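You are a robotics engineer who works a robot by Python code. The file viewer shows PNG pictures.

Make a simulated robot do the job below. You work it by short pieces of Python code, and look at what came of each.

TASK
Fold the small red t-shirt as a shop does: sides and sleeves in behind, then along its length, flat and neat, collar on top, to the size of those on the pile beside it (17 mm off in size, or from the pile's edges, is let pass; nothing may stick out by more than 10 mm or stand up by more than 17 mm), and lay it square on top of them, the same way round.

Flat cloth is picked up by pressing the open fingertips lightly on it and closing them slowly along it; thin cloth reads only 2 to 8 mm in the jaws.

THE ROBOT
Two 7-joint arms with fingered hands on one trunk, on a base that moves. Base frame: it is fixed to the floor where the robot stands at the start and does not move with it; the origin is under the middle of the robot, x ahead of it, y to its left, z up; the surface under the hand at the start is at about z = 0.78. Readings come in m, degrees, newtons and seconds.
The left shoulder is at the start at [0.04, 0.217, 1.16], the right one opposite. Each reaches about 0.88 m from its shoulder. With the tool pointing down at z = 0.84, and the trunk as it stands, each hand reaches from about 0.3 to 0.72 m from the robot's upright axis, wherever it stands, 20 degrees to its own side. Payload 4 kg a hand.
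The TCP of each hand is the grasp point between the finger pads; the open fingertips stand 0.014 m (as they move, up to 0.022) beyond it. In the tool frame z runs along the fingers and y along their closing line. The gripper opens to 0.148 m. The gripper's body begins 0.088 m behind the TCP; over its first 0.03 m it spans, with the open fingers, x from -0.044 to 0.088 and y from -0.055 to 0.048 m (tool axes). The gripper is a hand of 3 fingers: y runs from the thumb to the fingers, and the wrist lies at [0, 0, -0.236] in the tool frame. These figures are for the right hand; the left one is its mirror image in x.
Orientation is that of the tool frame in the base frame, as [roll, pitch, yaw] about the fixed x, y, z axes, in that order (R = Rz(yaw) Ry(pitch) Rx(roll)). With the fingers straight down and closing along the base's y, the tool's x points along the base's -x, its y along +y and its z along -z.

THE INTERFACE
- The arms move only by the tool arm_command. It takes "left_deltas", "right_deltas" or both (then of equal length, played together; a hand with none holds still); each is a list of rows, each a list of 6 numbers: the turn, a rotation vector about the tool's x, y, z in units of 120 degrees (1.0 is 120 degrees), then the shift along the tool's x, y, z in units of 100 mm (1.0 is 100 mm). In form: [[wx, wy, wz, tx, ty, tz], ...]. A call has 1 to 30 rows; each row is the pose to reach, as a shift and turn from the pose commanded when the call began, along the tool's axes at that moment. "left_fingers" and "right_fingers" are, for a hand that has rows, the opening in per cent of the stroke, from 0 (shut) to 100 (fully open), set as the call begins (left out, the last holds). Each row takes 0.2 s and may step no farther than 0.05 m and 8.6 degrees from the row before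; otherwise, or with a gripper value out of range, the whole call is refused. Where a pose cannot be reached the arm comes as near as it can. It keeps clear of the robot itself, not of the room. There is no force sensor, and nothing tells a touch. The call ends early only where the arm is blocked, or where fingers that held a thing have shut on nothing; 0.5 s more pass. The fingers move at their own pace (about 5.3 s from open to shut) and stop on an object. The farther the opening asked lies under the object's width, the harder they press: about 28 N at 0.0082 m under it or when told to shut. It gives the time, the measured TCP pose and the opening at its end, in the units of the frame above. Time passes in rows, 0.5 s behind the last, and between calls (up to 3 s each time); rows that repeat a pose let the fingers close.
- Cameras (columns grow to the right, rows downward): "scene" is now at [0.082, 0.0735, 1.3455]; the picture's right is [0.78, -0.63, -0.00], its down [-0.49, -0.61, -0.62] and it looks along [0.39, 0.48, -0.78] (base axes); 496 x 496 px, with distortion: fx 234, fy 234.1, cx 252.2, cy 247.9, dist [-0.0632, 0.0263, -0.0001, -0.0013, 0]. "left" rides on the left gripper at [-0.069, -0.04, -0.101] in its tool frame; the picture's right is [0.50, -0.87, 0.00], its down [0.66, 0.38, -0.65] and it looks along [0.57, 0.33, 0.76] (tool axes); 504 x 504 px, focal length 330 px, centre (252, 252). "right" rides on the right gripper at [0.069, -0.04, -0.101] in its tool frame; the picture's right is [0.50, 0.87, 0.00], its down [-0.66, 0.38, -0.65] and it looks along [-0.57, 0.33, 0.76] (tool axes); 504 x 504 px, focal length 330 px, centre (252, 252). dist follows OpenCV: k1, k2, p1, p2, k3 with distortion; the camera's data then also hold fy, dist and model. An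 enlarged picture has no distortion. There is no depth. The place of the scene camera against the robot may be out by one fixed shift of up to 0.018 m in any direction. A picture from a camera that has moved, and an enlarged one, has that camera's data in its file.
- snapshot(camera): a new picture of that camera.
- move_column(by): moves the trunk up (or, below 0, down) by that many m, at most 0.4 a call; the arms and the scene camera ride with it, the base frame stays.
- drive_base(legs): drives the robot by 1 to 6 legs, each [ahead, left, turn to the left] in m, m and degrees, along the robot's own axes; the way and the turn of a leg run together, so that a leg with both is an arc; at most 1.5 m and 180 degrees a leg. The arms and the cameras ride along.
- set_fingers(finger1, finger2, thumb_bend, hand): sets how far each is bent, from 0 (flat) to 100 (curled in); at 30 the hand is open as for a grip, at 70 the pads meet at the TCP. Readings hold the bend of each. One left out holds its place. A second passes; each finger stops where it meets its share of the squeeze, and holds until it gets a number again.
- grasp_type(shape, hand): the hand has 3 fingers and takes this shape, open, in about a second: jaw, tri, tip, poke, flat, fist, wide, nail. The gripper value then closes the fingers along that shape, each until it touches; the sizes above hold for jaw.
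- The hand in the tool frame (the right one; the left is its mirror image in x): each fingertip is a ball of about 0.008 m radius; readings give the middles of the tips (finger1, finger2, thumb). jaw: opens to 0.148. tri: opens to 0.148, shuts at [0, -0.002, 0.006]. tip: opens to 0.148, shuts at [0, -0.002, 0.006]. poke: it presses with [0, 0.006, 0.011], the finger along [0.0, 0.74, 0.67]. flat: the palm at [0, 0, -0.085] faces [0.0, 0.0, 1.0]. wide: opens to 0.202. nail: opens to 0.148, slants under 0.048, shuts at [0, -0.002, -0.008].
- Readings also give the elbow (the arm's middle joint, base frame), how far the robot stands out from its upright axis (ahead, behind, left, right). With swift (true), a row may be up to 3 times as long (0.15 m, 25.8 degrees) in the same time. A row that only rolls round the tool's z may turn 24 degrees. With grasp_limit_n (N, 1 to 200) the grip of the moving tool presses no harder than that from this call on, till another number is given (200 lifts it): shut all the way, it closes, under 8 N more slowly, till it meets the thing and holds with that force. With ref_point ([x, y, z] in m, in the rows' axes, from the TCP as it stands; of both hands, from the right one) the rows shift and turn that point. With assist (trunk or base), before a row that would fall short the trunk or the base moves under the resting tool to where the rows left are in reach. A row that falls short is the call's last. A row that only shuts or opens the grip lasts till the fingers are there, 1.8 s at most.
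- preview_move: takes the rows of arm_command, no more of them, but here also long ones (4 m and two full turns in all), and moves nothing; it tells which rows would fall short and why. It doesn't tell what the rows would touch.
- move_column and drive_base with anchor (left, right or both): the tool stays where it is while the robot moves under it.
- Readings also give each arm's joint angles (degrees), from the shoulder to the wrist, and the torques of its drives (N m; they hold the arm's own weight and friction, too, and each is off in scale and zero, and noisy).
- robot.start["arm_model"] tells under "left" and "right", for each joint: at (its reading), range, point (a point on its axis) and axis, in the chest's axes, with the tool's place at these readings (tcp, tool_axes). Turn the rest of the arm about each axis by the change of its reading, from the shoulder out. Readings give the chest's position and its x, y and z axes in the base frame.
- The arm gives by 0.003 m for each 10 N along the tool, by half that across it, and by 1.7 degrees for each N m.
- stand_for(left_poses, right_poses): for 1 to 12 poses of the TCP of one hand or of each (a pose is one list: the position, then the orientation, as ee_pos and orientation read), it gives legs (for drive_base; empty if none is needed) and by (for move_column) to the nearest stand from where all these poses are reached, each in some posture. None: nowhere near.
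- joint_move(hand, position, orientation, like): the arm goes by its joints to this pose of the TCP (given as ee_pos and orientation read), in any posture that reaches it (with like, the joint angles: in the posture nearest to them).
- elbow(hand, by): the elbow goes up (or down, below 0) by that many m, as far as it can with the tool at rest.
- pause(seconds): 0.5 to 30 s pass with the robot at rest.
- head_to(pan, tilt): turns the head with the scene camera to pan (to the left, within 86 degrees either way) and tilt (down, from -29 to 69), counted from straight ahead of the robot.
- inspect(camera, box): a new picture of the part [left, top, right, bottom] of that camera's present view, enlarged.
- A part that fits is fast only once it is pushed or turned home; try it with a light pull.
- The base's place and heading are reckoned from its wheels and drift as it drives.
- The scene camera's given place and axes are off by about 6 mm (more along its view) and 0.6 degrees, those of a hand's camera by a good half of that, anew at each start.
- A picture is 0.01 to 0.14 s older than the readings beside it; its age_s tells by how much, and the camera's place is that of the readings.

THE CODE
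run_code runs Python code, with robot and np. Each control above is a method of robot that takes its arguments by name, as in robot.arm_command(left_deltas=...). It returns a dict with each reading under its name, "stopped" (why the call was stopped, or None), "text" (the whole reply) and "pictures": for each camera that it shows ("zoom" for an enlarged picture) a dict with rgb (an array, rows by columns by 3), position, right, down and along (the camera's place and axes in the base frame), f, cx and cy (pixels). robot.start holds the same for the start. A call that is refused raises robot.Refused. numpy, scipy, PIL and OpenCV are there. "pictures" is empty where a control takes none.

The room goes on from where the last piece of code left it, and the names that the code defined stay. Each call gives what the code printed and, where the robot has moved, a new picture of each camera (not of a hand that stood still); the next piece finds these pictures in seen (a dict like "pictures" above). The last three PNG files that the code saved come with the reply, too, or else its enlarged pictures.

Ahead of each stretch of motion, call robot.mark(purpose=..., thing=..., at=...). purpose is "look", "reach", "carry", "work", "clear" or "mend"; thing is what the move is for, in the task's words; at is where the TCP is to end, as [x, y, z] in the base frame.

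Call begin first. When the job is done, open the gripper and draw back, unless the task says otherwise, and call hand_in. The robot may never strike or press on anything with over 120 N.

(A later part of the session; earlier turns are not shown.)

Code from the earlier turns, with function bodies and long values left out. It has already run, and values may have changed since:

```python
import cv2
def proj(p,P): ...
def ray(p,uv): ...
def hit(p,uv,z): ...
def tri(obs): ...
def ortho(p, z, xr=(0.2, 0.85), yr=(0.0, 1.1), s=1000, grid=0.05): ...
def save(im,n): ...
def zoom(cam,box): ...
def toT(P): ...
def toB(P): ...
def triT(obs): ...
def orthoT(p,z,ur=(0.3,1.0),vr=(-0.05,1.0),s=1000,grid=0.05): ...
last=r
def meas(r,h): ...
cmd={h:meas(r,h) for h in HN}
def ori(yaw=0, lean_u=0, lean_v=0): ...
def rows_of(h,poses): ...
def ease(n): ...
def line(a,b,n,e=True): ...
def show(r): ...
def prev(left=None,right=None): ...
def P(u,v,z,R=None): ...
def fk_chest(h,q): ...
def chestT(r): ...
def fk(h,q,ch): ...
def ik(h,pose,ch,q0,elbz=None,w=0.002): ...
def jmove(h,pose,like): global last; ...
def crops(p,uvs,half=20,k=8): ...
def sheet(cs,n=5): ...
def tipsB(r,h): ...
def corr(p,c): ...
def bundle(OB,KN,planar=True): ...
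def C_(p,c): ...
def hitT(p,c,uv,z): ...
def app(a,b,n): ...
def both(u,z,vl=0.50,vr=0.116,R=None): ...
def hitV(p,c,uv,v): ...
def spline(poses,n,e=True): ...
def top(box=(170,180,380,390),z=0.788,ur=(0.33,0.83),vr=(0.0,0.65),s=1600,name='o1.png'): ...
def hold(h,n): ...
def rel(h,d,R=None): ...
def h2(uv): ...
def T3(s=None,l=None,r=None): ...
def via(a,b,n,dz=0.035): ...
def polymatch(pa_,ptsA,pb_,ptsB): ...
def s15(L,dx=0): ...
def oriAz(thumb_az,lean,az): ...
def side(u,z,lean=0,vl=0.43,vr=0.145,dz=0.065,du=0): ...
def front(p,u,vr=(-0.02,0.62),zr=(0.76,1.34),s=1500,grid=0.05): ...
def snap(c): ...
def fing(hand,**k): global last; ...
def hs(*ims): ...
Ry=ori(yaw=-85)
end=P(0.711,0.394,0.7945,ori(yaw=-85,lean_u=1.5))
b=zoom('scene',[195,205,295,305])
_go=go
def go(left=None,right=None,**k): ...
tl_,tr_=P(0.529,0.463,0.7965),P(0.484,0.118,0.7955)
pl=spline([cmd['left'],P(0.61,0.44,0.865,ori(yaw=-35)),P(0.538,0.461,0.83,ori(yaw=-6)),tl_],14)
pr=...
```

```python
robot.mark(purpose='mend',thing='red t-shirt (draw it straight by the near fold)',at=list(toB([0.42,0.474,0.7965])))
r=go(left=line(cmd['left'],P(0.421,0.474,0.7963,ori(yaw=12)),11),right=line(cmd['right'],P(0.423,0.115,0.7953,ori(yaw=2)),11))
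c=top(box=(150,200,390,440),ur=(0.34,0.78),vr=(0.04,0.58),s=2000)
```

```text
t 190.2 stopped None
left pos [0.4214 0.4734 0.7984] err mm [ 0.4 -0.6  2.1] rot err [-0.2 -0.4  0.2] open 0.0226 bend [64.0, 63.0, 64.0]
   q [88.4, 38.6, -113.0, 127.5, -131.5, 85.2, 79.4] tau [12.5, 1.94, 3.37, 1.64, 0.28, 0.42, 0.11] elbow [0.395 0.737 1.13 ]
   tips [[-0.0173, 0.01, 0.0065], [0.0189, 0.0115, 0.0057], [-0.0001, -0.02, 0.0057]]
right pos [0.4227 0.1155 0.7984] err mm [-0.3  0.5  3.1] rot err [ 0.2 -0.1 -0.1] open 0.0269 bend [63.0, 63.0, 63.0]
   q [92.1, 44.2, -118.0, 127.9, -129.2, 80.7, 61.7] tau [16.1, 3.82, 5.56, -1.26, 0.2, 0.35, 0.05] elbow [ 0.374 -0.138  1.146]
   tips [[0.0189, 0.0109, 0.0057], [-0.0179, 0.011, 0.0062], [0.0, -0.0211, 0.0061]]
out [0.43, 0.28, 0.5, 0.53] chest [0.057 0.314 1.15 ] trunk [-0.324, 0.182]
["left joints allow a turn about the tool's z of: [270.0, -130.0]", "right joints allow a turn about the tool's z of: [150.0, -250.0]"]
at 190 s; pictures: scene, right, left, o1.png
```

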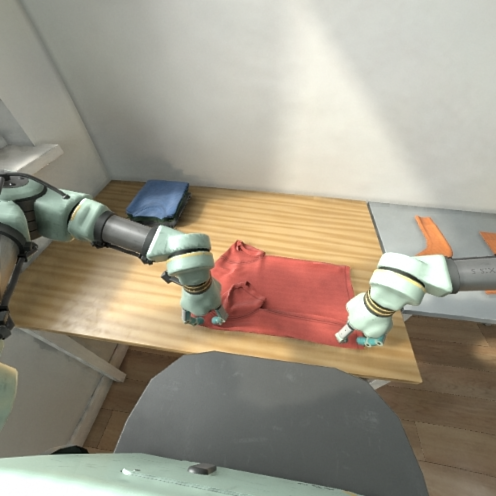

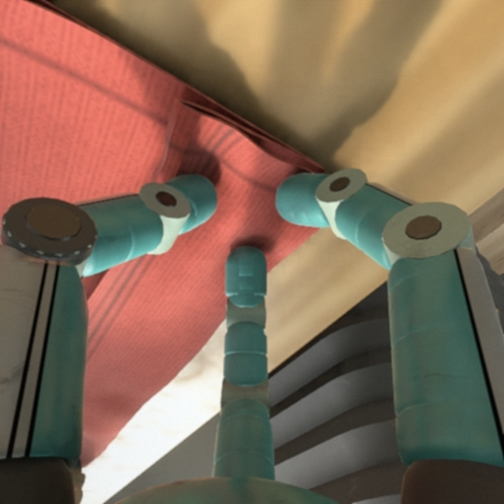

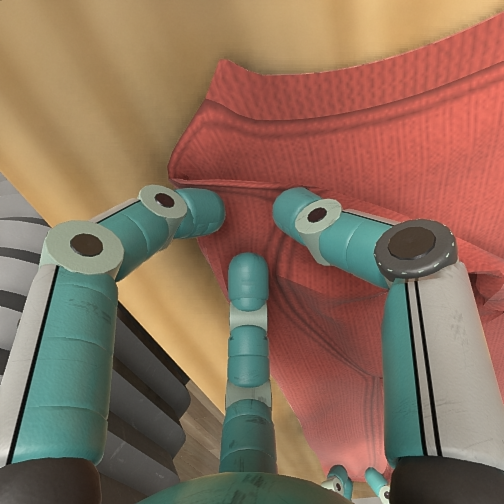

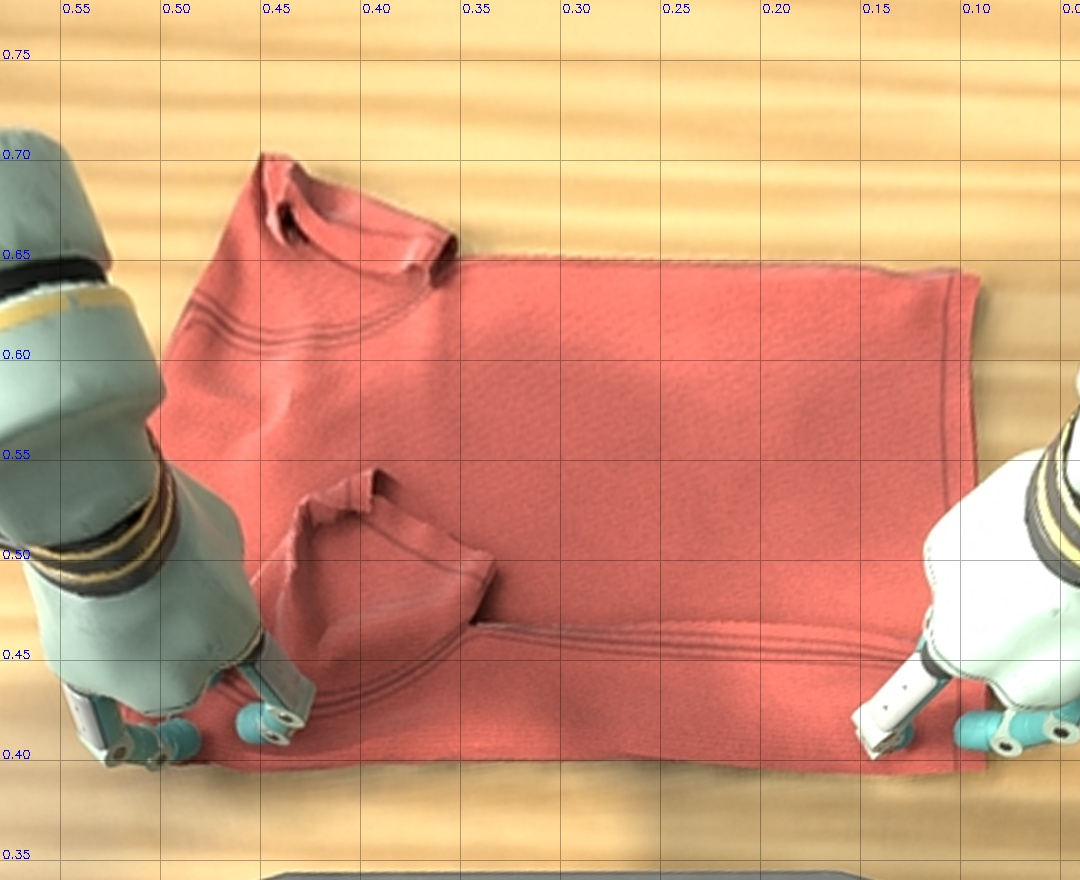

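```python
def tipsT(op):
    rho=0.008+0.074*op/100
    return np.array([[0.866*rho,0.5*rho,0.006],[-0.866*rho,0.5*rho,0.006],[0,-rho,0.006]])
def low(u,v,zb,R,op,dz=0.0):
    W=tipsT(op)@R.T; zmin=W[:,2].min(); c=W[W[:,2]<zmin+0.002].mean(0)
    return (np.array([u-c[0],v-c[1],zb+0.008-zmin+dz]),R)
robot.mark(purpose='work',thing='red t-shirt (stroke the near sleeve flat)',at=list(toB([0.57,0.40,0.803])))
Ra=ori(yaw=0,lean_v=28)
s0,s1=low(0.497,0.402,0.7865,Ra,5,-0.0013),low(0.568,0.402,0.786,ori(lean_v=22),5,-0.0013)
pr=spline([cmd['right'],rel('right',(0.004,0.002,0.03),ori(lean_v=3)),P(0.475,0.28,0.86,ori(lean_v=18)),(s0[0]+[0,-0.008,0.03],Ra),s0],14)+line(s0,s1,7)
prev(right=pr)
r=go(right=pr,rf=5)
b=zoom('scene',[195,215,315,335])
```

```text
every row is in reach
right fingertips at the last pose, as now bent (base frame): [[0.459, 0.51, 0.791], [0.452, 0.543, 0.804], [0.487, 0.534, 0.798]]
t 195.2 stopped None
left pos [0.4198 0.4748 0.797 ] err mm [-1.2  0.8  0.7] rot err [-0.2 -0.   0.1] open 0.0192 bend [68.0, 67.0, 65.0]
   q [88.0, 38.5, -113.3, 127.5, -131.8, 85.1, 79.5] tau [14.6, 1.06, 4.69, 1.38, -0.29, 0.0, 0.15] elbow [0.395 0.736 1.13 ]
   tips [[-0.0123, 0.007, 0.0033], [0.0122, 0.0066, 0.004], [0.0006, -0.0155, 0.0048]]
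right pos [0.5733 0.4093 0.8035] err mm [-0.6  0.2  1.4] rot err [-0.1 -0.1 -0. ] open 0.0077 bend [68.0, 68.0, 68.0]
   q [80.6, 8.3, -99.5, 78.0, -107.3, 66.7, 49.9] tau [25.33, 3.23, 9.91, -1.85, -0.14, -0.09, 0.07] elbow [0.453 0.074 1.089]
   tips [[0.0095, 0.006, 0.0073], [-0.0107, 0.0054, 0.0059], [0.0, -0.0126, 0.0061]]
out [0.58, 0.28, 0.5, 0.31] chest [0.058 0.315 1.152] trunk [-0.324, 0.182]
["right joints allow a turn about the tool's z of: [150.0, -220.0]"]
at 195 s; pictures: scene, right, left, 256_zoom.png
```

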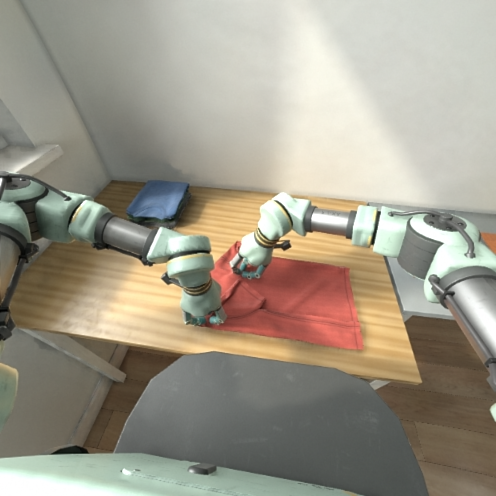

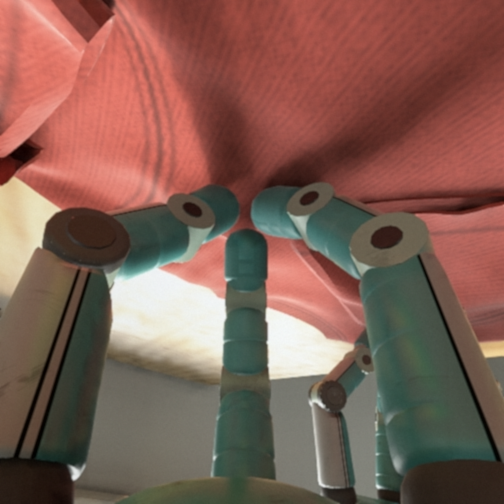

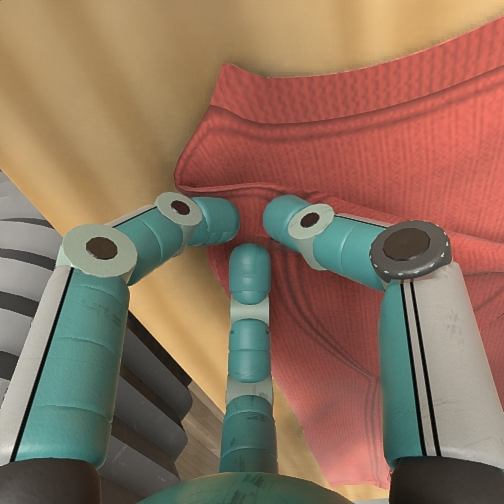

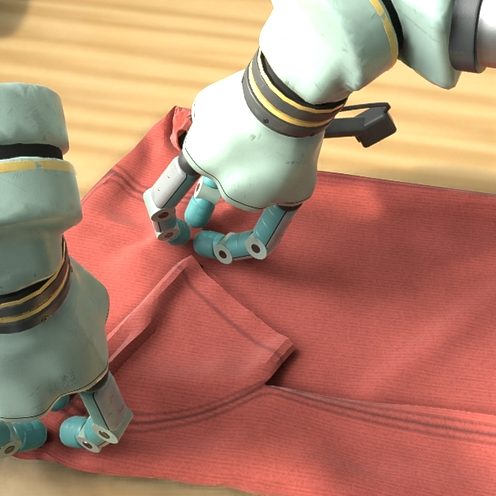

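```python
robot.mark(purpose='mend',thing='red t-shirt (unroll the far sleeve)',at=list(toB([0.765,0.40,0.81])))
def stroke(t): return low(0.620+0.145*t,0.417-0.017*t,0.7838,ori(lean_u=9+25*t),24,-0.0013)
s0=stroke(0)
pr=spline([cmd['right'],(0.5*(cmd['right'][0]+s0[0])+[0,0,0.018],ori(lean_v=10,lean_u=5)),s0],7)
pl=line(cmd['left'],rel('left',(0,0,-0.0012)),7)
pr2=[stroke(t) for t in ease(14)]
prev(right=pr+pr2)
r=go(left=pl+[pl[-1]]*14,right=pr+pr2,lf=16,rf=24,grasp_limit_n=200)
b=zoom('scene',[195,205,315,325])
```

```text
every row is in reach
right fingertips at the last pose, as now bent (base frame): [[0.663, 0.554, 0.796], [0.658, 0.572, 0.796], [0.675, 0.566, 0.806]]
t 200.1 stopped None
left pos [0.4199 0.4747 0.7967] err mm [-1.1  0.7  1.6] rot err [-0.2 -0.   0.1] open 0.019 bend [68.0, 67.0, 65.0]
   q [87.9, 38.4, -113.3, 127.4, -131.8, 85.1, 79.6] tau [13.69, 1.34, 3.87, 0.95, -0.4, -0.05, 0.11] elbow [0.396 0.736 1.13 ]
   tips [[-0.0123, 0.007, 0.0033], [0.0122, 0.0066, 0.004], [0.0006, -0.0155, 0.0048]]
right pos [0.7727 0.4014 0.8035] err mm [0.4 1.4 0.8] rot err [-0.  0.  0.] open 0.0358 bend [61.0, 60.0, 61.0]
   q [79.8, -17.8, -114.0, 26.6, -121.7, 58.7, 43.7] tau [27.47, 3.01, 3.7, -3.63, -0.73, -0.25, 0.06] elbow [0.425 0.235 1.081]
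   tips [[0.0219, 0.0121, 0.006], [-0.0221, 0.0126, 0.0058], [-0.0001, -0.0264, 0.0055]]
out [0.76, 0.28, 0.5, 0.28] chest [0.058 0.316 1.152] trunk [-0.324, 0.182]
["left joints allow a turn about the tool's z of: [270.0, -130.0]", "right joints allow a turn about the tool's z of: [130.0, -210.0]"]
at 200 s; pictures: scene, right, 260_zoom.png
```

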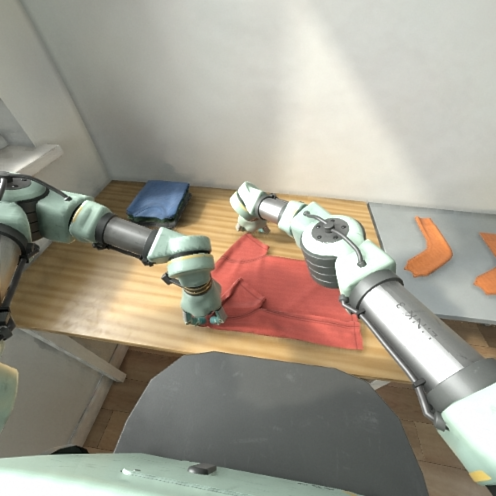

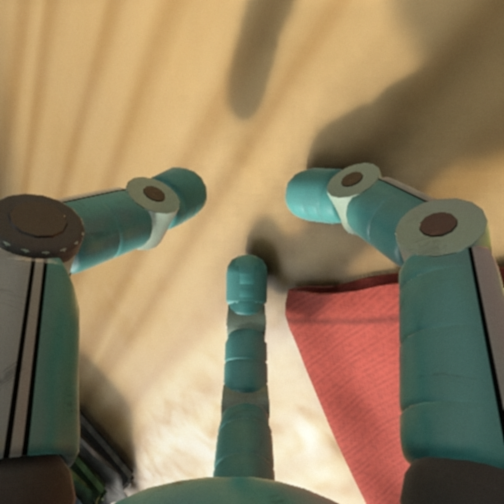

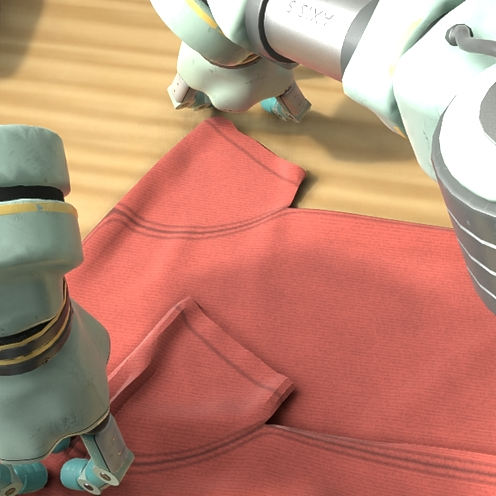

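```python
robot.mark(purpose='reach',thing='red t-shirt (far sleeve and hem corner)',at=list(toB([0.712,0.447,0.83])))
tl_,tr_=P(0.711,0.447,0.83,ori(yaw=-6)),P(0.645,0.108,0.83,ori(yaw=60,lean_u=-2))
pr=spline([cmd['right'],rel('right',(-0.004,-0.004,0.035),ori(lean_u=31,yaw=4)),P(0.69,0.22,0.865,ori(lean_u=12,yaw=36)),tr_],14); pr+=[pr[-1]]*3
pl=[cmd['left']]*4+spline([cmd['left'],rel('left',(0.003,0,0.03)),P(0.57,0.475,0.865,ori(yaw=3)),tl_],13)
prev(pl,pr)
r=go(left=pl,right=pr,rf=47)
r=go(left=hold('left',1),lf=47,quiet=True)
c=top(box=(170,200,390,420),ur=(0.34,0.78),vr=(0.04,0.58),s=2000)
Lc=snap('left');Rc=snap('right')
save(hs(orthoT(Lc,0.785,ur=(0.60,0.80),vr=(0.30,0.54),s=2500,grid=0.02),orthoT(Rc,0.785,ur=(0.52,0.72),vr=(0.02,0.26),s=2500,grid=0.02)),'o2.png')
```

```text
every row is in reach
left fingertips at the last pose, as now bent (base frame): [[0.583, 0.606, 0.826], [0.586, 0.583, 0.826], [0.606, 0.597, 0.825]]
right fingertips at the last pose, as now bent (base frame): [[0.62, 0.231, 0.825], [0.578, 0.244, 0.827], [0.611, 0.275, 0.825]]
t 205.0 stopped None
left pos [0.7099 0.4468 0.8308] err mm [-1.1 -0.2  0.8] rot err [ 0.2 -0.2 -0.1] open 0.0228 bend [64.0, 64.0, 64.0]
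   q [88.6, 9.6, -109.9, 43.0, -102.7, 89.3, -0.6] tau [22.66, 0.07, 3.73, -1.38, -0.15, 0.02, 0.15] elbow [0.457 0.564 1.134]
   tips [[-0.0175, 0.0104, 0.0058], [0.0169, 0.0099, 0.0063], [0.0004, -0.0201, 0.0053]]
right pos [0.6438 0.1073 0.8315] err mm [-1.2 -0.7  1.5] rot err [-0.1  0.   0. ] open 0.0689 bend [51.0, 51.0, 51.0]
   q [95.8, 26.2, -118.9, 71.5, -97.7, 80.9, -42.4] tau [26.74, 3.81, 7.89, -3.56, -0.28, 0.05, 0.12] elbow [ 0.432 -0.04   1.173]
   tips [[0.0368, 0.0206, 0.0057], [-0.0374, 0.0209, 0.0062], [-0.0004, -0.0422, 0.0062]]
out [0.72, 0.28, 0.33, 0.44] chest [0.06  0.313 1.152] trunk [-0.324, 0.182]
["left joints allow a turn about the tool's z of: [170.0, -180.0]", "right joints allow a turn about the tool's z of: [220.0, -120.0]"]
["left joints allow a turn about the tool's z of: [170.0, -180.0]"]
at 206 s; pictures: scene, right, left, o1.png, o2.png
```

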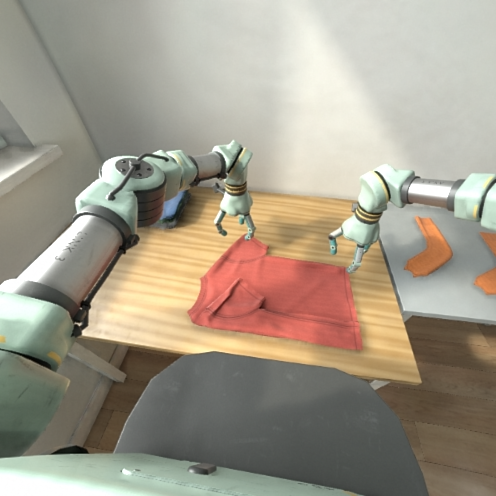

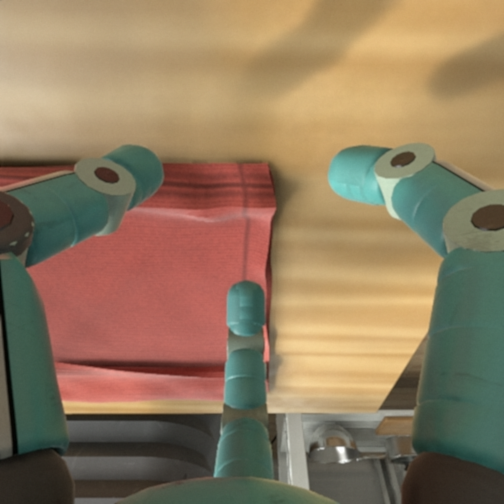

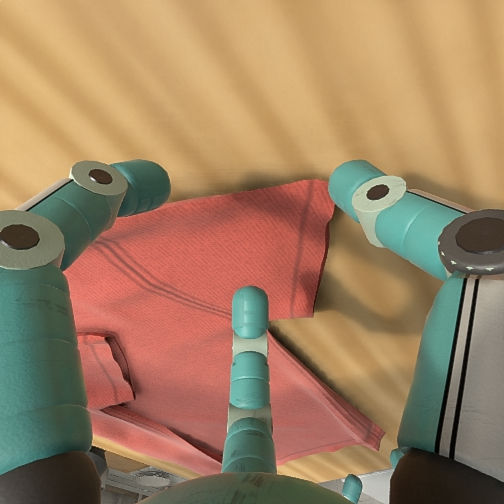

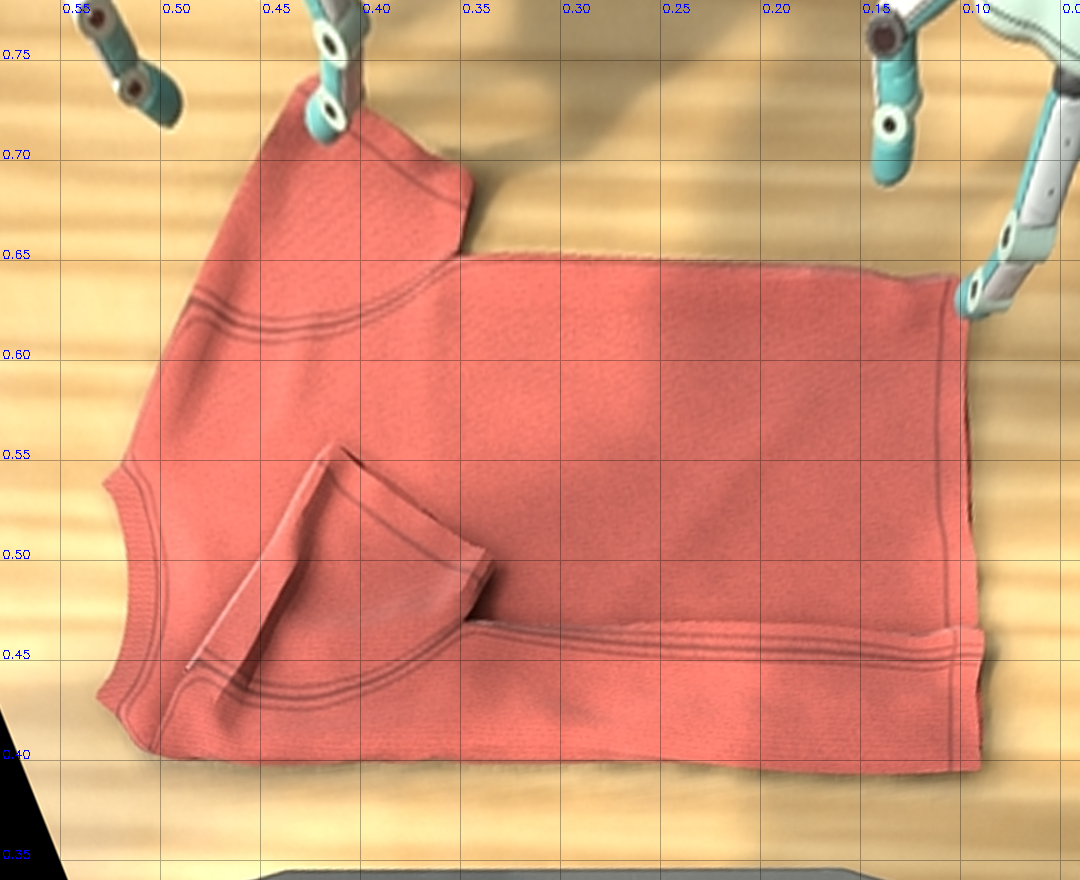

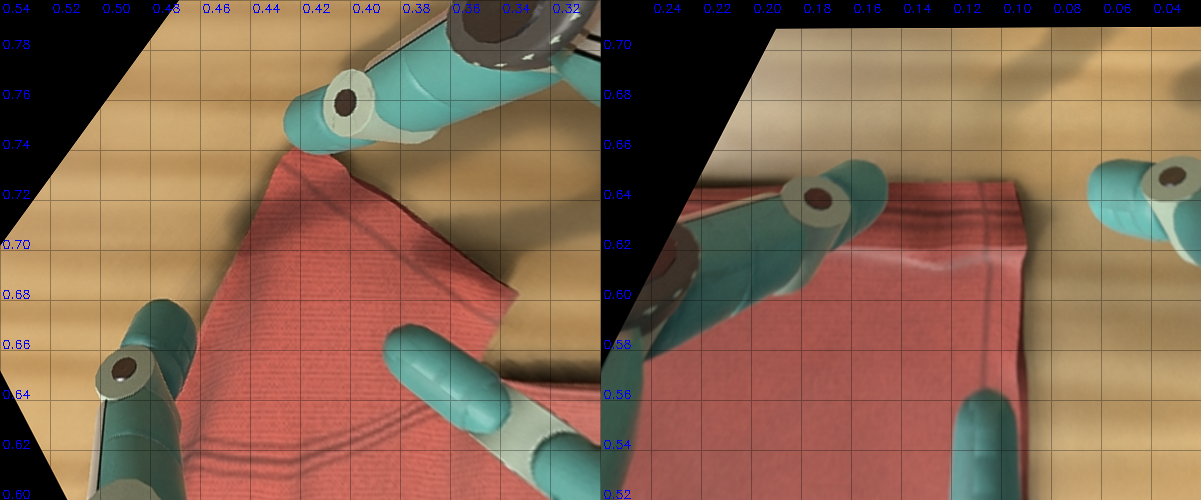

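```python
tl_,tr_=P(0.712,0.445,0.7940,ori(yaw=0)),P(0.648,0.110,0.7928,ori(yaw=60,lean_u=-2))
r=go(left=line(cmd['left'],tl_,4),right=line(cmd['right'],tr_,4),quiet=True)
robot.mark(purpose='work',thing='red t-shirt (pinch the far edge)',at=list(toB([0.697,0.419,0.794])))
el_,er_=P(0.697,0.419,0.7940,ori(yaw=0)),P(0.618,0.110,0.7928,ori(yaw=60,lean_u=-2))
r=go(left=line(tl_,el_,12,e=False)+[el_]*2,right=line(tr_,er_,12,e=False)+[er_]*2,lf=0,rf=0,grasp_limit_n=9)
a=zoom('right',[150,130,350,330]);b=zoom('left',[150,130,350,330]);save(hs(b['rgb'],a['rgb']),'o2.png')
c=top(box=(170,200,390,420),ur=(0.34,0.78),vr=(0.04,0.58),s=2000)
```

```text
["left joints allow a turn about the tool's z of: [170.0, -170.0]", "right joints allow a turn about the tool's z of: [220.0, -120.0]"]
t 210.9 stopped None
left pos [0.6963 0.4199 0.797 ] err mm [-0.7  0.9  3. ] rot err [-0.1 -0.   0.1] open 0.0 bend [69.0, 67.0, 70.0]
   q [85.3, 7.6, -109.5, 43.8, -103.7, 86.2, 10.3] tau [19.24, -0.07, 3.11, -0.33, -0.04, -0.08, 0.18] elbow [0.457 0.55  1.113]
   tips [[-0.0061, 0.0036, 0.0088], [0.0123, 0.0073, 0.0066], [-0.0002, -0.0046, 0.0076]]
right pos [0.6182 0.1102 0.7974] err mm [0.2 0.2 4.6] rot err [ 0.  -0.2  0. ] open 0.0 bend [69.0, 66.0, 70.0]
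   q [93.0, 28.2, -119.2, 77.8, -100.9, 76.2, -35.3] tau [21.29, 4.33, 5.21, -2.63, -0.11, 0.24, 0.06] elbow [ 0.427 -0.052  1.156]
   tips [[0.006, 0.0037, 0.0079], [-0.0121, 0.0075, 0.0069], [-0.0002, -0.0063, 0.0081]]
out [0.7, 0.28, 0.31, 0.45] chest [0.058 0.314 1.152] trunk [-0.324, 0.182]
["left joints allow a turn about the tool's z of: [180.0, -160.0]", "right joints allow a turn about the tool's z of: [210.0, -130.0]"]
at 211 s; pictures: scene, right, left, o2.png, o1.png
```

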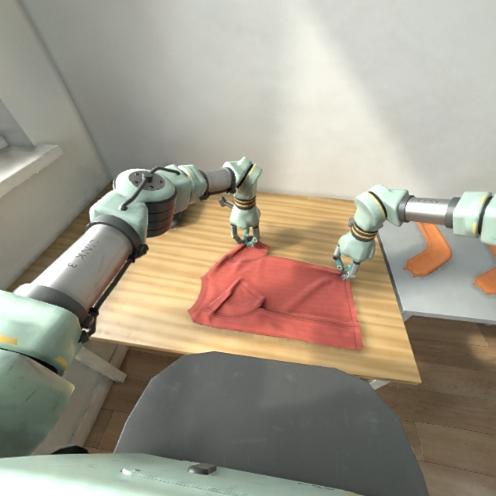

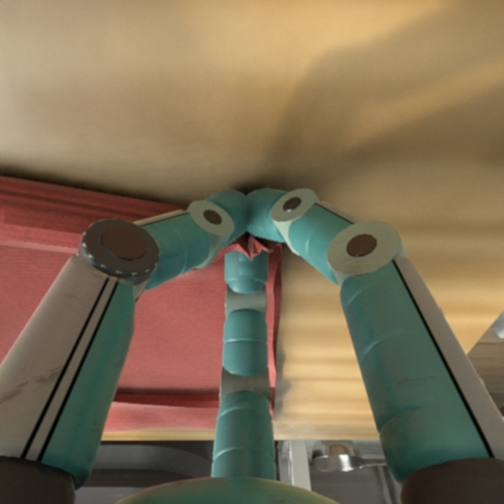

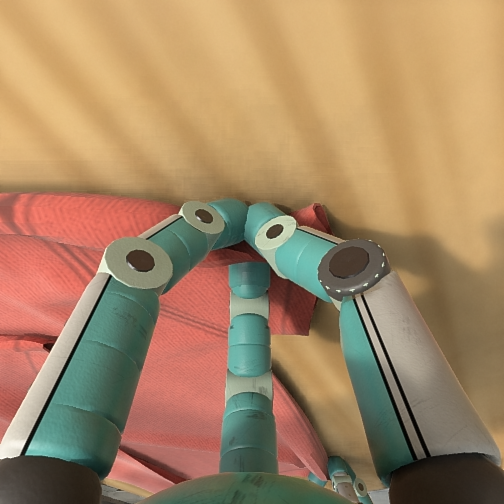

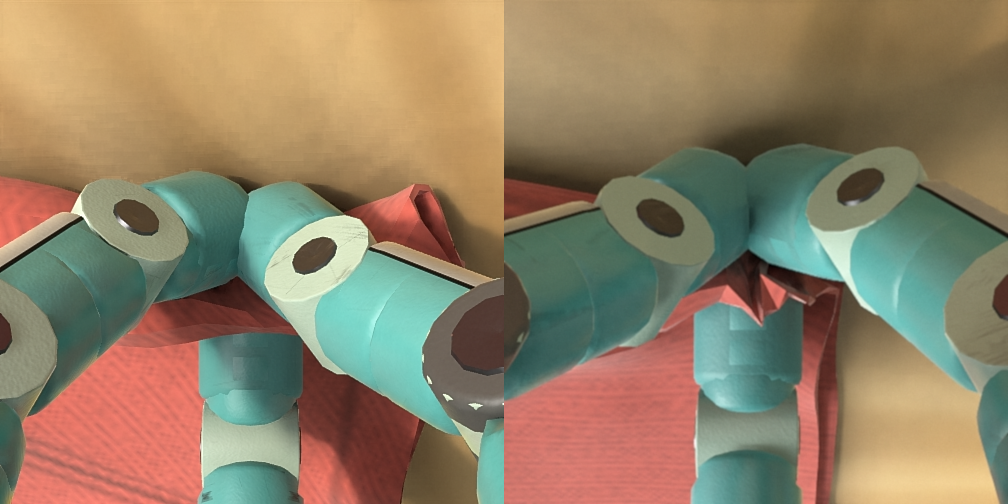

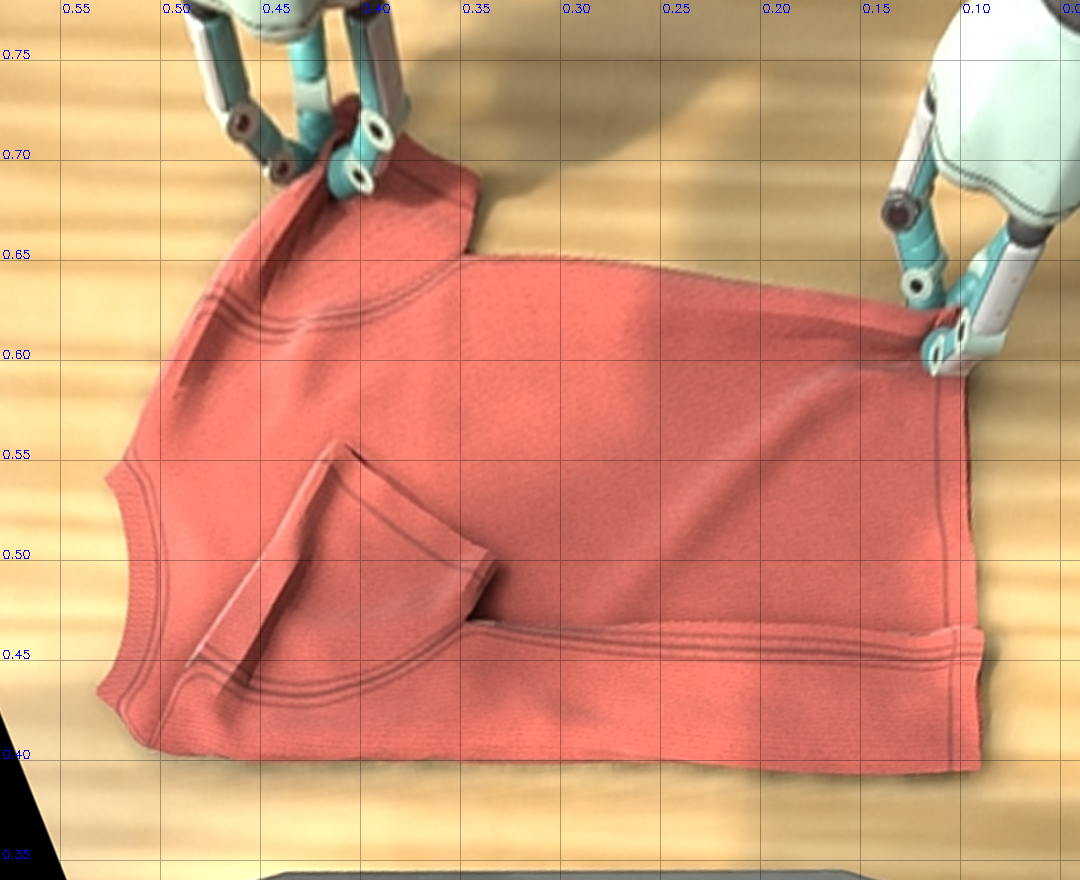

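```python
def pin(u,v,z,R): return (np.array([u,v,z])-0.006*R[:,2],R)
def arcL(th,rad=0.113,u0=0.577):
    f=th/175; return pin(u0+rad*np.cos(np.radians(th)),0.421,0.786+rad*np.sin(np.radians(th)),ori(yaw=-120*f,lean_u=18*f))
def arcR(th,rad=0.044,u0=0.572):
    f=th/175; return pin(u0+rad*np.cos(np.radians(th)),0.108,0.786+rad*np.sin(np.radians(th)),ori(yaw=60,lean_u=-2+47*f))
robot.mark(purpose='work',thing='red t-shirt (fold the far side and sleeve in)',at=list(toB(arcL(145)[0])))
ths=5+140*ease(19)
pl=[arcL(t) for t in ths];pr=[arcR(t) for t in ths]
prev(pl,pr)
r=go(left=pl,right=pr)
c=top(box=(170,200,390,420),ur=(0.34,0.78),vr=(0.04,0.58),s=2000)
```

```text
right hand would fall short: row 17, 18, 19 (row 17: joint 5 at its end (1 is at the shoulder); short by 0.007 m and 2.0 degrees; another posture of the arm reaches the last pose; with assist the robot looks for a place from which the rows are in reach)
left fingertips at the last pose, as now bent (base frame): [[0.383, 0.523, 0.85], [0.365, 0.525, 0.847], [0.377, 0.515, 0.849]]
right fingertips at the last pose, as now bent (base frame): [[0.502, 0.221, 0.814], [0.487, 0.223, 0.804], [0.499, 0.231, 0.814]]
t 215.2 stopped None
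left pos [0.4926 0.4207 0.8713] err mm [ 9.7 -0.3 14.7] rot err [-1.5  1.   6.4] open 0.0 bend [69.0, 66.0, 70.0]
   q [106.2, 26.1, -121.3, 124.9, -128.4, 76.1, -11.9] tau [16.51, 0.92, 5.45, -0.23, -0.43, 0.01, 0.13] elbow [0.423 0.668 1.232]
   tips [[-0.0047, 0.0053, 0.0084], [0.0128, 0.0045, 0.0067], [0.0005, -0.0036, 0.0083]]
right pos [0.5416 0.1075 0.8277] err mm [ 9.2 -0.5 11.7] rot err [0.  5.1 0. ] open 0.0 bend [70.0, 67.0, 70.0]
   q [103.8, 37.8, -137.2, 128.6, -164.4, 71.3, 33.2] tau [20.22, 2.59, 7.17, -1.68, -0.69, 0.14, 0.05] elbow [ 0.391 -0.11   1.203]
   tips [[0.0069, 0.0028, 0.0067], [-0.0117, 0.0067, 0.0056], [0.0006, -0.0058, 0.0071]]
out [0.52, 0.28, 0.43, 0.5] chest [0.058 0.313 1.152] trunk [-0.324, 0.182]
['right hand out of reach, approached as far as the arm can: row 17 (row 17: joint 5 at its end (1 is at the shoulder); short by 0.007 m and 2.0 degrees)', "left joints allow a turn about the tool's z of: [180.0, -220.0]", "right joints allow a turn about the tool's z of: [150.0, -210.0]"]
at 215 s; pictures: scene, right, left, o1.png
```

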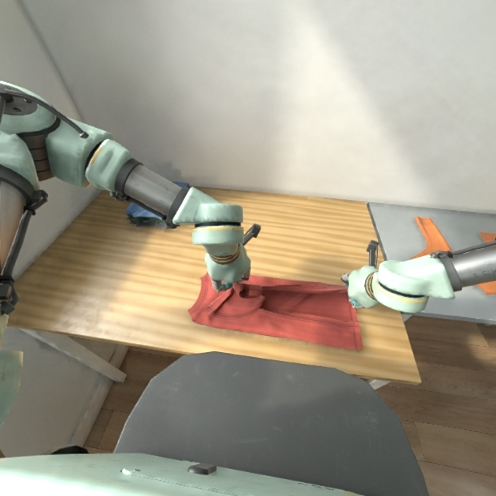

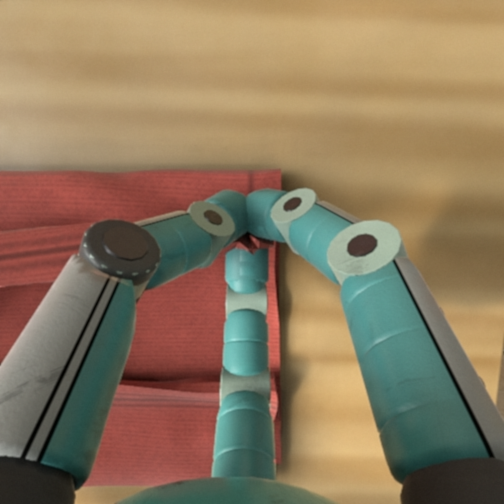

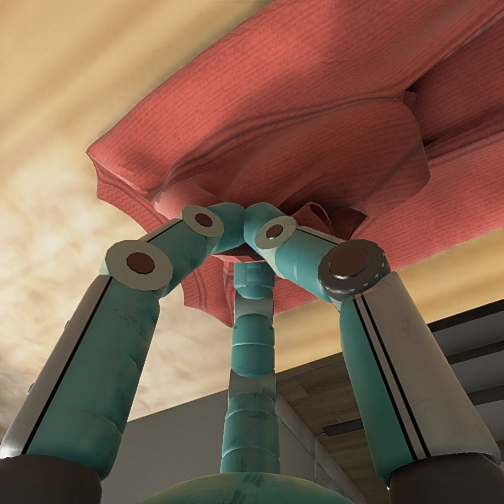

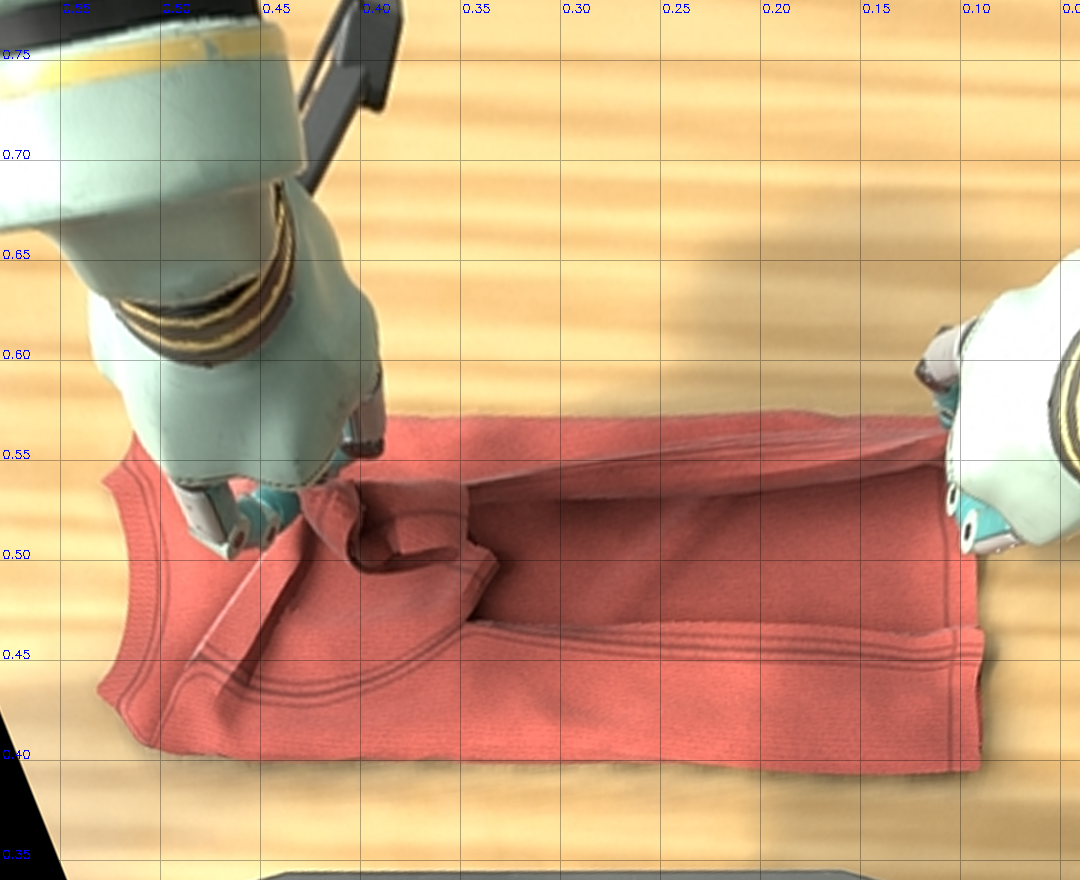

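```python
BIAS={'left':np.array([0,0,0.0003]),'right':np.array([-0.0011,-0.0007,0.0014])}
def resync(h):
    p,R=meas(last,h); cmd[h]=(p-BIAS[h],R)
resync('left');resync('right')
print(cmd['left'][0],pl[16][0],cmd['right'][0],pr[16][0])
Lc=snap('left');Rc=snap('right')
save(hs(orthoT(Lc,0.788,ur=(0.40,0.62),vr=(0.26,0.56),s=2500,grid=0.02),orthoT(Rc,0.788,ur=(0.40,0.62),vr=(0.04,0.26),s=2500,grid=0.02)),'o2.png')
def ok(left=None,right=None):
    a={}
    if left is not None: a['left_deltas']=rows_of('left',left)
    if right is not None: a['right_deltas']=rows_of('right',right)
    t=robot.preview_move(**a)['text']; good=t.startswith('every row')
    if not good: print(t)
    return good
_go2=go
def go(left=None,right=None,force=False,**k):
    if not force and not ok(left,right): raise RuntimeError('preview falls short; nothing moved')
    return _go2(left=left,right=right,**k)
el_=pin(0.470,0.421,0.806,ori(yaw=-118,lean_u=10));er_=pin(0.535,0.108,0.803,ori(yaw=60,lean_u=27))
pl=spline([cmd['left'],pin(0.477,0.421,0.835,ori(yaw=-106,lean_u=12)),el_],7);pr=line(cmd['right'],er_,7)
print(ok(pl,pr))
```

```text
[0.4925568  0.42068085 0.871     ] [0.49500214 0.421      0.8710712 ] [0.54266924 0.1082294  0.8263    ] [0.53724589 0.108      0.82180923]
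True
at 216 s; pictures: scene, o2.png
```

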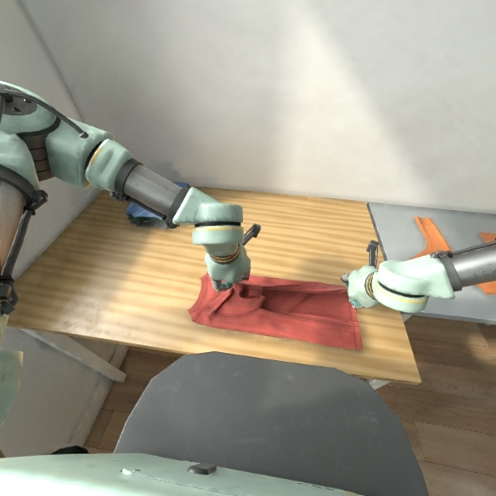

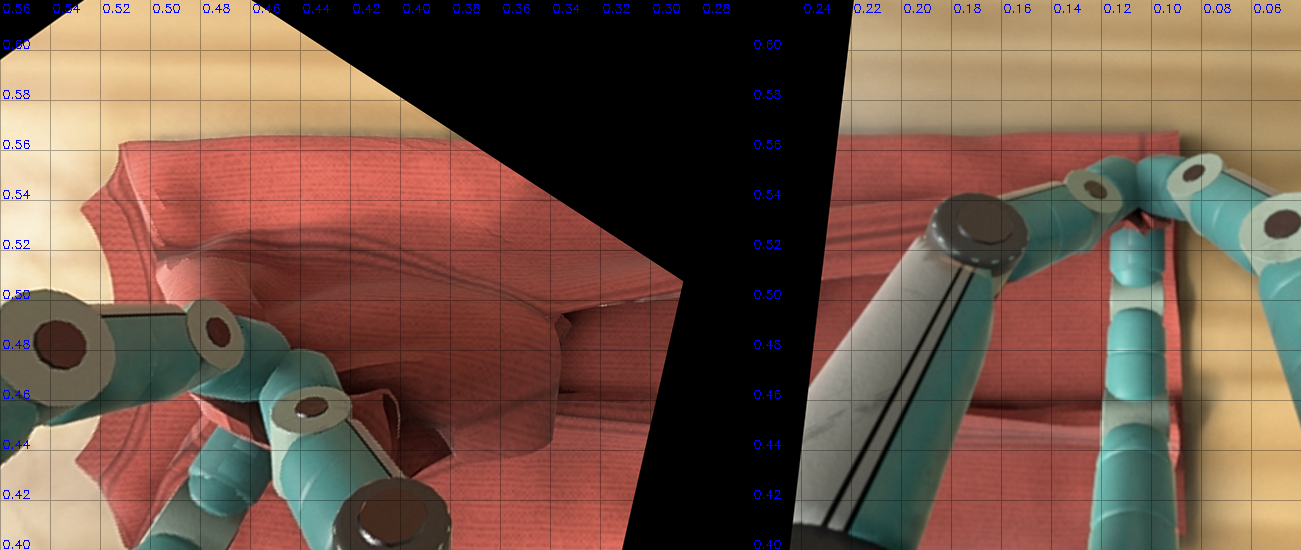

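```python
robot.mark(purpose='work',thing='red t-shirt (lay the far side and sleeve down)',at=list(toB([0.478,0.421,0.812])))
el_=pin(0.479,0.423,0.807,ori(yaw=-118,lean_u=11));er_=pin(0.535,0.108,0.802,ori(yaw=60,lean_u=27))
pl=spline([cmd['left'],pin(0.484,0.422,0.835,ori(yaw=-106,lean_u=12)),el_],6);pr=line(cmd['right'],er_,6)
r=go(left=pl,right=pr)
Lc=snap('left');Rc=snap('right')
save(hs(orthoT(Lc,0.79,ur=(0.38,0.62),vr=(0.26,0.56),s=2500,grid=0.02),orthoT(Rc,0.788,ur=(0.38,0.62),vr=(0.04,0.26),s=2500,grid=0.02)),'o2.png')
c=top(box=(170,200,390,420),ur=(0.34,0.68),vr=(0.04,0.58),s=2000)
```

```text
t 218.5 stopped None
left pos [0.48   0.4237 0.8129] err mm [2.2 0.7 0. ] rot err [-0.4 -0.3  0. ] open 0.0 bend [70.0, 66.0, 70.0]
   q [102.2, 23.4, -128.8, 122.9, -131.5, 67.7, -30.5] tau [16.59, -0.07, 5.15, 0.29, -0.38, 0.11, 0.27] elbow [0.433 0.654 1.207]
   tips [[-0.0042, 0.0044, 0.0081], [0.0128, 0.0045, 0.0067], [0.0005, -0.0036, 0.0083]]
right pos [0.5309 0.1071 0.8092] err mm [-1.4 -0.9  1.9] rot err [-0.1 -0.2 -0.1] open 0.0 bend [70.0, 67.0, 70.0]
   q [96.3, 41.7, -128.0, 126.6, -159.6, 74.6, 22.1] tau [19.64, 3.3, 7.34, -1.36, -0.75, 0.07, 0.13] elbow [ 0.382 -0.128  1.166]
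   tips [[0.0069, 0.0028, 0.0067], [-0.0117, 0.0067, 0.0056], [0.0006, -0.0058, 0.0071]]
out [0.52, 0.28, 0.41, 0.52] chest [0.058 0.313 1.152] trunk [-0.324, 0.182]
["left joints allow a turn about the tool's z of: [160.0, -240.0]", "right joints allow a turn about the tool's z of: [170.0, -210.0]"]
at 219 s; pictures: scene, right, left, o2.png, o1.png
```

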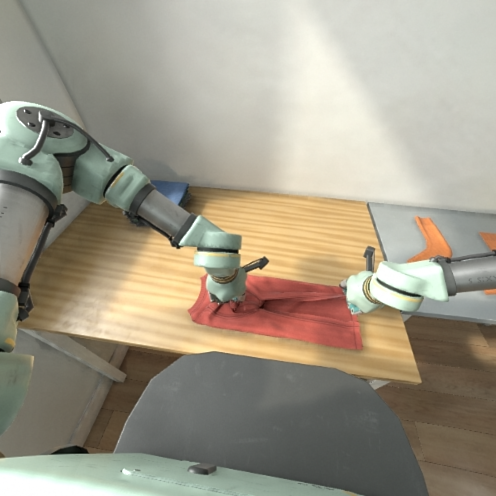

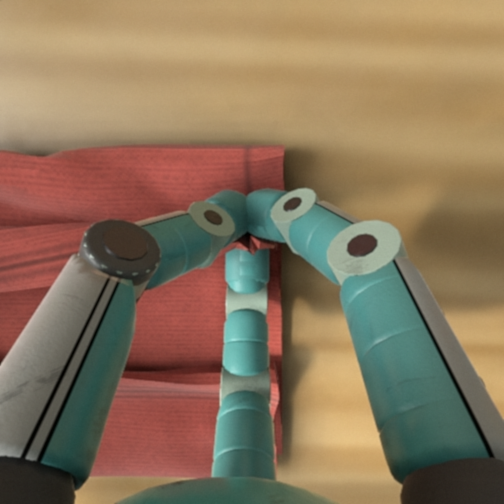

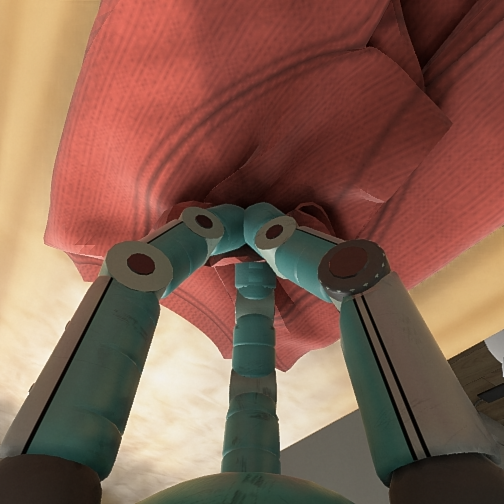

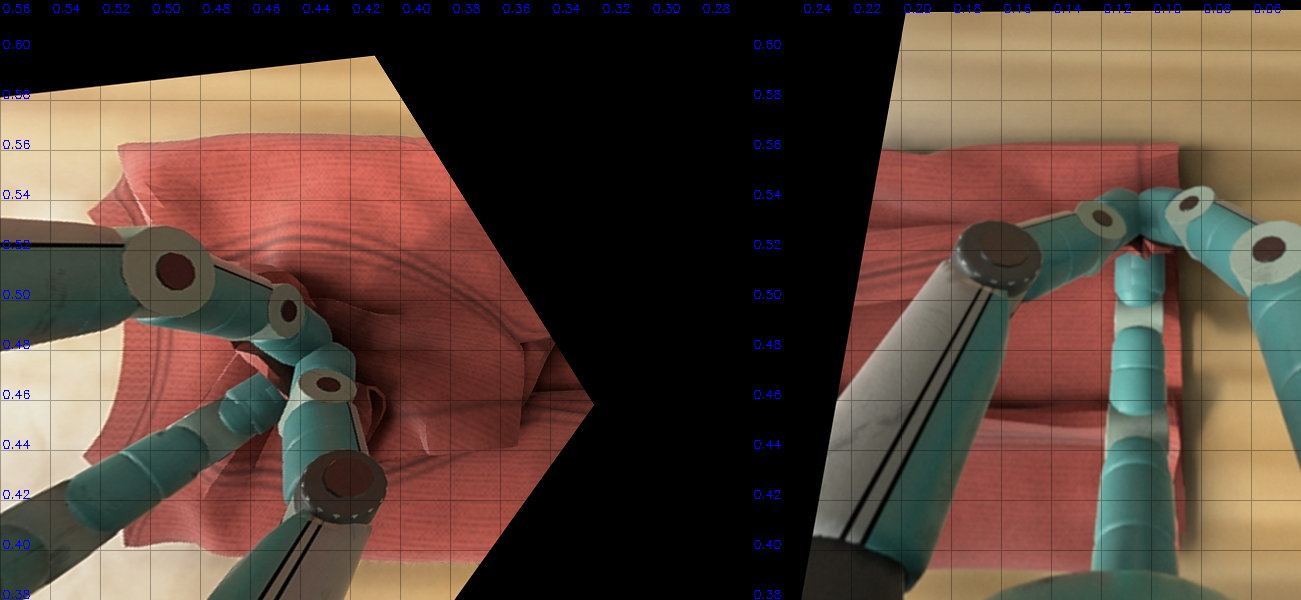

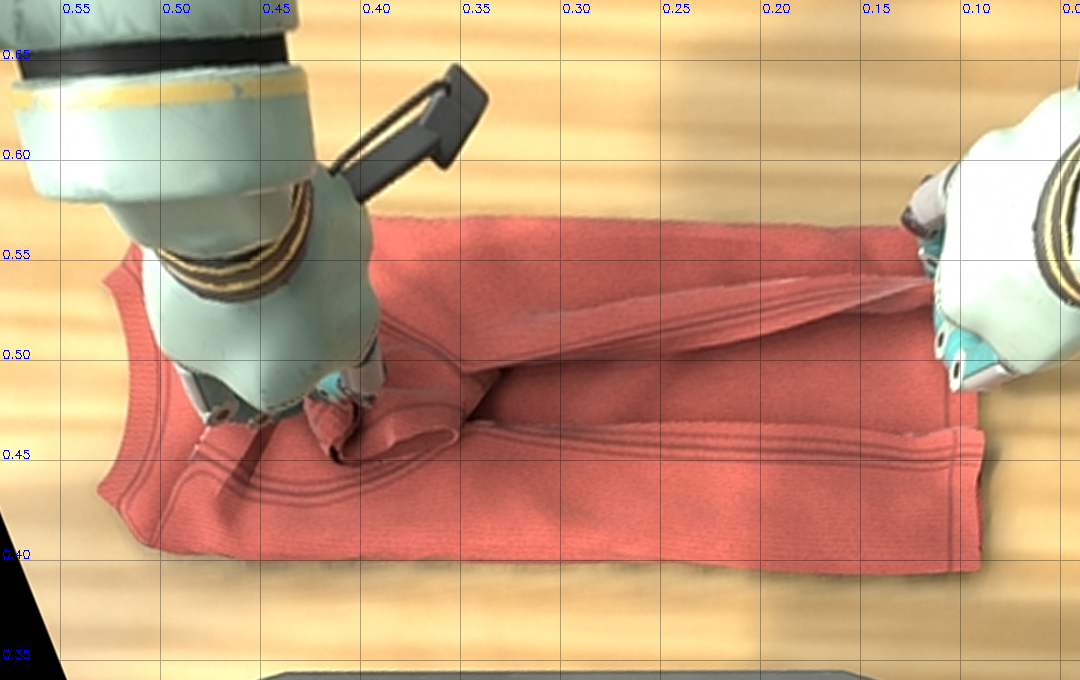

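```python
c=top()
save(c['rgb'],'o2.png')
a=snap('left'); b=snap('right')
save(hs(a['rgb'],b['rgb']),'o3.png')
show(last)
```

```text
t 218.5 stopped None
left pos [0.48   0.4237 0.8129] err mm [2.2 0.7 0. ] rot err [-0.4 -0.3  0. ] open 0.0 bend [70.0, 66.0, 70.0]
   q [102.2, 23.4, -128.8, 122.9, -131.5, 67.7, -30.5] tau [16.59, -0.07, 5.15, 0.29, -0.38, 0.11, 0.27] elbow [0.433 0.654 1.207]
   tips [[-0.0042, 0.0044, 0.0081], [0.0128, 0.0045, 0.0067], [0.0005, -0.0036, 0.0083]]
right pos [0.5309 0.1071 0.8092] err mm [-1.4 -0.9  1.9] rot err [-0.1 -0.2 -0.1] open 0.0 bend [70.0, 67.0, 70.0]
   q [96.3, 41.7, -128.0, 126.6, -159.6, 74.6, 22.1] tau [19.64, 3.3, 7.34, -1.36, -0.75, 0.07, 0.13] elbow [ 0.382 -0.128  1.166]
   tips [[0.0069, 0.0028, 0.0067], [-0.0117, 0.0067, 0.0056], [0.0006, -0.0058, 0.0071]]
out [0.52, 0.28, 0.41, 0.52] chest [0.058 0.313 1.152] trunk [-0.324, 0.182]
at 219 s; pictures: o1.png, o2.png, o3.png
```

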